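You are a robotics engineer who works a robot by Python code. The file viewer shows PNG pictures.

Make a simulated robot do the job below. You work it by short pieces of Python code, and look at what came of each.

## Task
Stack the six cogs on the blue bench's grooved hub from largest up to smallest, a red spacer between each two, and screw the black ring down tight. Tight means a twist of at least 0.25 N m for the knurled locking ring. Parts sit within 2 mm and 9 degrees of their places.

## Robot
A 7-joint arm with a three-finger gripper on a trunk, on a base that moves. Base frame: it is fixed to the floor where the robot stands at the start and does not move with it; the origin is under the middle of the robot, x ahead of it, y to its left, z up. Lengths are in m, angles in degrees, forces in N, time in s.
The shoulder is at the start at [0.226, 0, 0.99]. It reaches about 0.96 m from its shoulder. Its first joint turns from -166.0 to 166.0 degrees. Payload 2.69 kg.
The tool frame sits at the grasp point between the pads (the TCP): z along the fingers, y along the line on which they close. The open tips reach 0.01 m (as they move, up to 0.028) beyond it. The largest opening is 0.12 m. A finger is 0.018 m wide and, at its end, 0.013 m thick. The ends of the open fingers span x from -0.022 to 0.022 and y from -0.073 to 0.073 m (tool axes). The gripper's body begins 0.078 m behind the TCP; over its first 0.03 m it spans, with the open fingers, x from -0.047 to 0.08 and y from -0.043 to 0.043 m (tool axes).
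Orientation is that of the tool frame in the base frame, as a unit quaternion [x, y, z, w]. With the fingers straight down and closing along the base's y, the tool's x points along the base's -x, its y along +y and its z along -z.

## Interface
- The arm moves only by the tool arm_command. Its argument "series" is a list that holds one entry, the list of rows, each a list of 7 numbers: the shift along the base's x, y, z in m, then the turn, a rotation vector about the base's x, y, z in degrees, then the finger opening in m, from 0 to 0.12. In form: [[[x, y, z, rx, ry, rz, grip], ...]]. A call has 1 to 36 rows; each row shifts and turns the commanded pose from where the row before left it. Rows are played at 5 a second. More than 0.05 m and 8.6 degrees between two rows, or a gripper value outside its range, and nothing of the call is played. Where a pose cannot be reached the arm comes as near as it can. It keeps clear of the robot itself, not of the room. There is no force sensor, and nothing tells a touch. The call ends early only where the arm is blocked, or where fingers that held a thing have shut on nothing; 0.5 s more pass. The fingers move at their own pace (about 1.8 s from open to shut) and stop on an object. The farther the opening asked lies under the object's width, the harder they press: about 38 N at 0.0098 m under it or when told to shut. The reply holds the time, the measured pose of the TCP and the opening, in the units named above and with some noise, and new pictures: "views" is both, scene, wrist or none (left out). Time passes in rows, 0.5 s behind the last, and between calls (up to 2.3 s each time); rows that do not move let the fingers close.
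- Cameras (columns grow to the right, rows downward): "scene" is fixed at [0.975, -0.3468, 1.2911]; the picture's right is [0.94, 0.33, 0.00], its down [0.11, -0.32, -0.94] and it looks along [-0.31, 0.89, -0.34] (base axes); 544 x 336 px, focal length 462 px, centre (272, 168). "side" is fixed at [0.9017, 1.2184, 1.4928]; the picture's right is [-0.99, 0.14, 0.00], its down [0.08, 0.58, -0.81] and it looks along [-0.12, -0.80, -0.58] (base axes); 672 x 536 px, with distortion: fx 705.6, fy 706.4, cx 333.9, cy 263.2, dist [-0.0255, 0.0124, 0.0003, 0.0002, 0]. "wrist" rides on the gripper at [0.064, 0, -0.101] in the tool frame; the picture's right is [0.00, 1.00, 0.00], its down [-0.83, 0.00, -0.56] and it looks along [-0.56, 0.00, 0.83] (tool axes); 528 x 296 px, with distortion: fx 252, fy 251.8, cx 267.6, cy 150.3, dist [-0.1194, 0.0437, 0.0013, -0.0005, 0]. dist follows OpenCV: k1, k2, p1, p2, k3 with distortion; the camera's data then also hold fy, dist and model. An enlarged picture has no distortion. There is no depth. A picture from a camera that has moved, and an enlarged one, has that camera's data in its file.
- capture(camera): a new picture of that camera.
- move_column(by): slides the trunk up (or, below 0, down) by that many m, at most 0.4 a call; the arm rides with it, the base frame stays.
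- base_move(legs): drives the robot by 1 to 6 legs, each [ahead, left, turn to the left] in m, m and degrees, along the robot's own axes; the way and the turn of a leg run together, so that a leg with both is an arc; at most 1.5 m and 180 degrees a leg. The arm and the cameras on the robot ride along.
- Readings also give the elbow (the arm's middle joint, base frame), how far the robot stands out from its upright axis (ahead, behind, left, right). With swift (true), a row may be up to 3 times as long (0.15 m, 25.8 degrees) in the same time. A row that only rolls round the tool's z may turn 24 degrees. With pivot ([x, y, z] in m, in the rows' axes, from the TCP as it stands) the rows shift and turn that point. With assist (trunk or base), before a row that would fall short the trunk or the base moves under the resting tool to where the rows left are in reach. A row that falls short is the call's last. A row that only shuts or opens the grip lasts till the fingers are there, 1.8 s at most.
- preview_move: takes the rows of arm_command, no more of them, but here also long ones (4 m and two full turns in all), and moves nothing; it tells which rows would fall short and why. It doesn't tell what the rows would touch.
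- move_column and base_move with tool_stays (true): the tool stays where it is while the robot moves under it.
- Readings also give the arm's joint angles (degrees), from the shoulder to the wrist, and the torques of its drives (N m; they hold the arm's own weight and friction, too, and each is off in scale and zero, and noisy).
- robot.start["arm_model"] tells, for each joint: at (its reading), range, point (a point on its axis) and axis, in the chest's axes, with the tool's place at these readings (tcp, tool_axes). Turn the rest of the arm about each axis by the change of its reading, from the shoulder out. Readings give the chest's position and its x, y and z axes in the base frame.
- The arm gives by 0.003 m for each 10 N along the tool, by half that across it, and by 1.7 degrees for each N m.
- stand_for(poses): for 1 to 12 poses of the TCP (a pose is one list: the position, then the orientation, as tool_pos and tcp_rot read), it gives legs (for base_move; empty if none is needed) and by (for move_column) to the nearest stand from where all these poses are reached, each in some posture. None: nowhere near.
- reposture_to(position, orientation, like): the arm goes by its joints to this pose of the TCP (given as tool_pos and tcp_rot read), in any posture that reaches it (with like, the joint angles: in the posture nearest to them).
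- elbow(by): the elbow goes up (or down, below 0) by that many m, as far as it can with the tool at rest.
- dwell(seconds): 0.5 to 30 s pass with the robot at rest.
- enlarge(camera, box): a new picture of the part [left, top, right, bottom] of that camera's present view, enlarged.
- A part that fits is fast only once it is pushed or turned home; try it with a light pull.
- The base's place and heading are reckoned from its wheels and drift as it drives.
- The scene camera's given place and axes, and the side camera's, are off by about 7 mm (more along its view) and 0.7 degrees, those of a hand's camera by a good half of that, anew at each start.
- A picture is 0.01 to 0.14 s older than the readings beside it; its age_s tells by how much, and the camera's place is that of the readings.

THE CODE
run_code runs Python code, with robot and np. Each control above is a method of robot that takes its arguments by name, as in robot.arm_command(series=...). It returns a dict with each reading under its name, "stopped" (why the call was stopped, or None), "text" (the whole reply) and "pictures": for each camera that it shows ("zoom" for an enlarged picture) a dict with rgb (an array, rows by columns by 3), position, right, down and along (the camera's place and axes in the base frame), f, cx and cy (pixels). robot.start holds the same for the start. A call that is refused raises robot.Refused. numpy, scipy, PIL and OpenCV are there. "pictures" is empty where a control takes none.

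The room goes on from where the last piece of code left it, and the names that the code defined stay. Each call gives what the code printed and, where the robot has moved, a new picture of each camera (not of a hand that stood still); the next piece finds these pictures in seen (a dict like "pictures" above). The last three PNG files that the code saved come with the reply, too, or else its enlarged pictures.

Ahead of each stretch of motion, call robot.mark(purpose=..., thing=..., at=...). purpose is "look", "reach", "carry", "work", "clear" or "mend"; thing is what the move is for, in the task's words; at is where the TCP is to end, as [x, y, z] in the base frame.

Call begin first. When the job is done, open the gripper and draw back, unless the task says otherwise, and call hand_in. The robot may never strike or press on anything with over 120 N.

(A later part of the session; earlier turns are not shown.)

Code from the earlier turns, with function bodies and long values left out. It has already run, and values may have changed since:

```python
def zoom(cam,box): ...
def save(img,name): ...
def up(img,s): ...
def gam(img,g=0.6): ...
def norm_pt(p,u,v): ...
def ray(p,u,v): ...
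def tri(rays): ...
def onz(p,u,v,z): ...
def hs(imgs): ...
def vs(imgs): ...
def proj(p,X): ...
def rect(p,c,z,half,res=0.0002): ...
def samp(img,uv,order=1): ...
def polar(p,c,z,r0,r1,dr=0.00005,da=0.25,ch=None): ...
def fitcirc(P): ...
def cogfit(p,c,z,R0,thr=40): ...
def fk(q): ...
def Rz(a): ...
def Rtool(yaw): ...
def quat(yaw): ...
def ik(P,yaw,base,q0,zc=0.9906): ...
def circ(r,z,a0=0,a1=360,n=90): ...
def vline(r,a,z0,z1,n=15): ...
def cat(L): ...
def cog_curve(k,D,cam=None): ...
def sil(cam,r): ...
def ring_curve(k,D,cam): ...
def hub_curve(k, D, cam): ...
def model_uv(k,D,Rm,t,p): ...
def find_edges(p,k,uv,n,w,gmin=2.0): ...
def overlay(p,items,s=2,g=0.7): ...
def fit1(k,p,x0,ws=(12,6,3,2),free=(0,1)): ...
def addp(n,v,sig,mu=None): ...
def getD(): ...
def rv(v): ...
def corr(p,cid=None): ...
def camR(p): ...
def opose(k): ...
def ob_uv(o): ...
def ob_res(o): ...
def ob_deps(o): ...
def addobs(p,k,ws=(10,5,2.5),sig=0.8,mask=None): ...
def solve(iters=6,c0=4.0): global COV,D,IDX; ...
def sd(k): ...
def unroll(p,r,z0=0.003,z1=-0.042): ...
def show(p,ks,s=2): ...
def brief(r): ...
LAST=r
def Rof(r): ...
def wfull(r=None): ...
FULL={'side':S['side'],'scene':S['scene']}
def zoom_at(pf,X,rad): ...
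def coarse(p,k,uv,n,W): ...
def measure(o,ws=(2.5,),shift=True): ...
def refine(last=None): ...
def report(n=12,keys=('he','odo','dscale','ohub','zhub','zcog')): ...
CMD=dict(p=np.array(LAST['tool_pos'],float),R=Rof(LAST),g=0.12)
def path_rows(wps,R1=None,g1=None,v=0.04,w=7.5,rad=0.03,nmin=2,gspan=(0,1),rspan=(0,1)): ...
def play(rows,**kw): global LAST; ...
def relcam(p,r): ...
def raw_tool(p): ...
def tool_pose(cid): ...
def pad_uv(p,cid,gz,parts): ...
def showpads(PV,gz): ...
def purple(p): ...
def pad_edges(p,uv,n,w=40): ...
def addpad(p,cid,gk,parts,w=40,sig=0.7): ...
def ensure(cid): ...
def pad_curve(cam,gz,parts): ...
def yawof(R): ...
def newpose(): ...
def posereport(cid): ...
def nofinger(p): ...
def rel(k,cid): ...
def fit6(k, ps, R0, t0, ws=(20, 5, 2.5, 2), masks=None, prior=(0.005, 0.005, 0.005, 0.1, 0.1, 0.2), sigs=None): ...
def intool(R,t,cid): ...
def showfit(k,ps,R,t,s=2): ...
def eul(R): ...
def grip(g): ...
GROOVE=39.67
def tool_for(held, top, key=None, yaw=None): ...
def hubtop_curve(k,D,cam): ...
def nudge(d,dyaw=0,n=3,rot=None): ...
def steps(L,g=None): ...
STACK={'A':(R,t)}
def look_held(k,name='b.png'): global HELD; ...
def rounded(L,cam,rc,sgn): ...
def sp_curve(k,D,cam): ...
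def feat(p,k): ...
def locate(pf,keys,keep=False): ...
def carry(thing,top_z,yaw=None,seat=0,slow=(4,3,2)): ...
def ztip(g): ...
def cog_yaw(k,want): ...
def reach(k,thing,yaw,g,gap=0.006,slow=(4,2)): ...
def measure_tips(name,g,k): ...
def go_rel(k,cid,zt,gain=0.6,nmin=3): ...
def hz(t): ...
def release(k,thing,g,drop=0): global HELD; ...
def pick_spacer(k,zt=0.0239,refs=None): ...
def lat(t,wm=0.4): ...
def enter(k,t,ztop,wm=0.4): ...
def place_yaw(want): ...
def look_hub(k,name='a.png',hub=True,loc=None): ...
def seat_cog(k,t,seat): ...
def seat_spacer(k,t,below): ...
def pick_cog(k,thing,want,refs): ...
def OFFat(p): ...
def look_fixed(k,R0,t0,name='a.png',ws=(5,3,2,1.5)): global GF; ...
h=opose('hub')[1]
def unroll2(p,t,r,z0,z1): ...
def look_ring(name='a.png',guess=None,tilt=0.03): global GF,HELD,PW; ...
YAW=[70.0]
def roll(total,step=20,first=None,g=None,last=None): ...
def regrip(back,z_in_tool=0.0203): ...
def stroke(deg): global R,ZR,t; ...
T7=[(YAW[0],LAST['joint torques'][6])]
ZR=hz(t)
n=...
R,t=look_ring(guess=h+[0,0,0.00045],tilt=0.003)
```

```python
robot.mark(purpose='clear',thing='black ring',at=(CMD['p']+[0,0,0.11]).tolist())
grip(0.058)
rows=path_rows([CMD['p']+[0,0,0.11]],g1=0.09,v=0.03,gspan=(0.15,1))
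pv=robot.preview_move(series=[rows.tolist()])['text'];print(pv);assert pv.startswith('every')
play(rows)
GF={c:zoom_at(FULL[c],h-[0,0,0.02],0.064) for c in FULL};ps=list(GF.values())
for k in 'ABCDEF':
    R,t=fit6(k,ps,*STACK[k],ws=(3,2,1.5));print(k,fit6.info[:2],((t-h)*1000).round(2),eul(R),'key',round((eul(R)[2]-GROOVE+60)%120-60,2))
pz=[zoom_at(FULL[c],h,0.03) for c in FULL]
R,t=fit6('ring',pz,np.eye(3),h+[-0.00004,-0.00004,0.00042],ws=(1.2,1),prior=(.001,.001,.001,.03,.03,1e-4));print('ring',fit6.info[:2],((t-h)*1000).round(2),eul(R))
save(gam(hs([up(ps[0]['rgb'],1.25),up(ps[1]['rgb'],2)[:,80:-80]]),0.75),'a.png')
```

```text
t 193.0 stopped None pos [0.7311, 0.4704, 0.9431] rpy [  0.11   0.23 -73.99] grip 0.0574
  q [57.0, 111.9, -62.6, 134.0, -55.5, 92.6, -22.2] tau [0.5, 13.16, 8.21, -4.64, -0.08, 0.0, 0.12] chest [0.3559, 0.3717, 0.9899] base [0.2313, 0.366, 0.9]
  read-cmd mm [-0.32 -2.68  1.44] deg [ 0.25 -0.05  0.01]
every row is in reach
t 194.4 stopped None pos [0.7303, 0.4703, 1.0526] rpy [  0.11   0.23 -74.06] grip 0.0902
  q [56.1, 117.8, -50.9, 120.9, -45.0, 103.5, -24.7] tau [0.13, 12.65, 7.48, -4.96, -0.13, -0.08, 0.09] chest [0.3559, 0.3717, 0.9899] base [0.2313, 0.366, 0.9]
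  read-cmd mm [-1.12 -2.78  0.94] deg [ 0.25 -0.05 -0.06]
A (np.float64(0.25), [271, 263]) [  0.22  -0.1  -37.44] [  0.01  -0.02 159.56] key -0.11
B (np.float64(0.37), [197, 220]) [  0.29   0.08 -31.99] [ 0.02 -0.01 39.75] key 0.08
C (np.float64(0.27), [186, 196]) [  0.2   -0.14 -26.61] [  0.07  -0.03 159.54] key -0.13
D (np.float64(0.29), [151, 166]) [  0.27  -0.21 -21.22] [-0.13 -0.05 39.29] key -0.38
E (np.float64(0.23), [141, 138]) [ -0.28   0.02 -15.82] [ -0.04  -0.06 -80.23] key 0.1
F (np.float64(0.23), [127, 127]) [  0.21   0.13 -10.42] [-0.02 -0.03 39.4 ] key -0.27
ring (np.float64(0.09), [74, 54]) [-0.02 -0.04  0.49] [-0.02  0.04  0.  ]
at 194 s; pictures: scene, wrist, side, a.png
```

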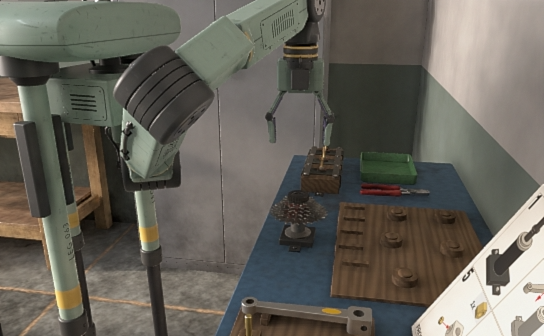

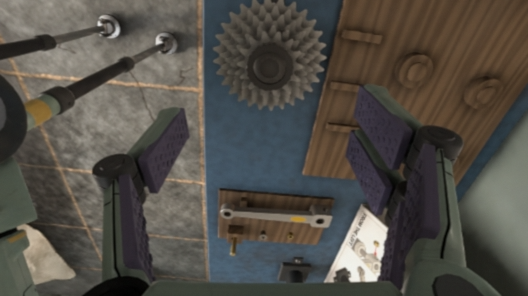

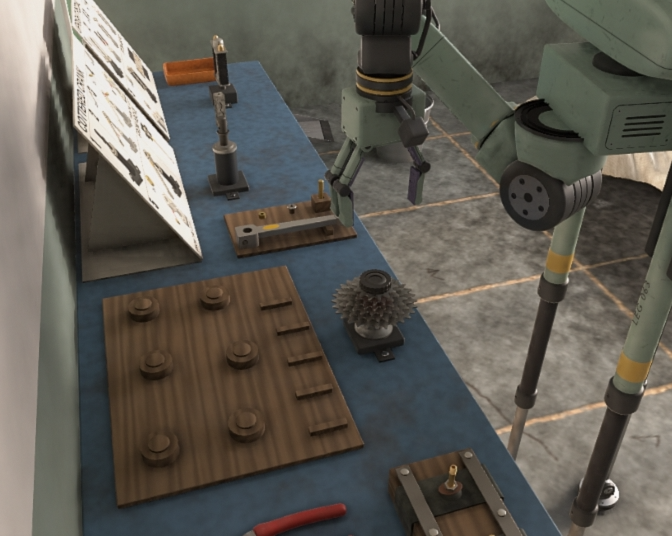

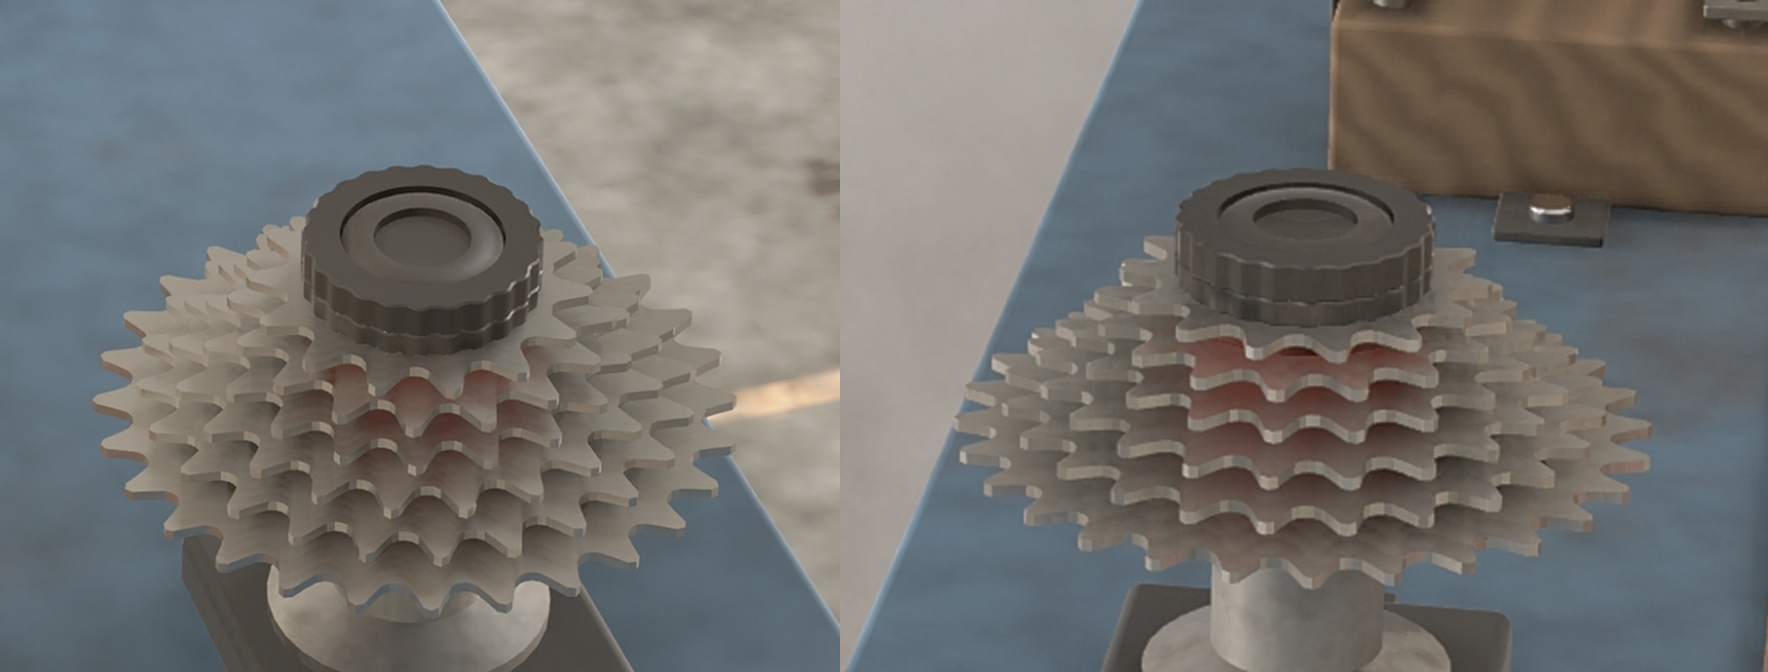

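Request:
hand_in()

```text
Handed in.
```

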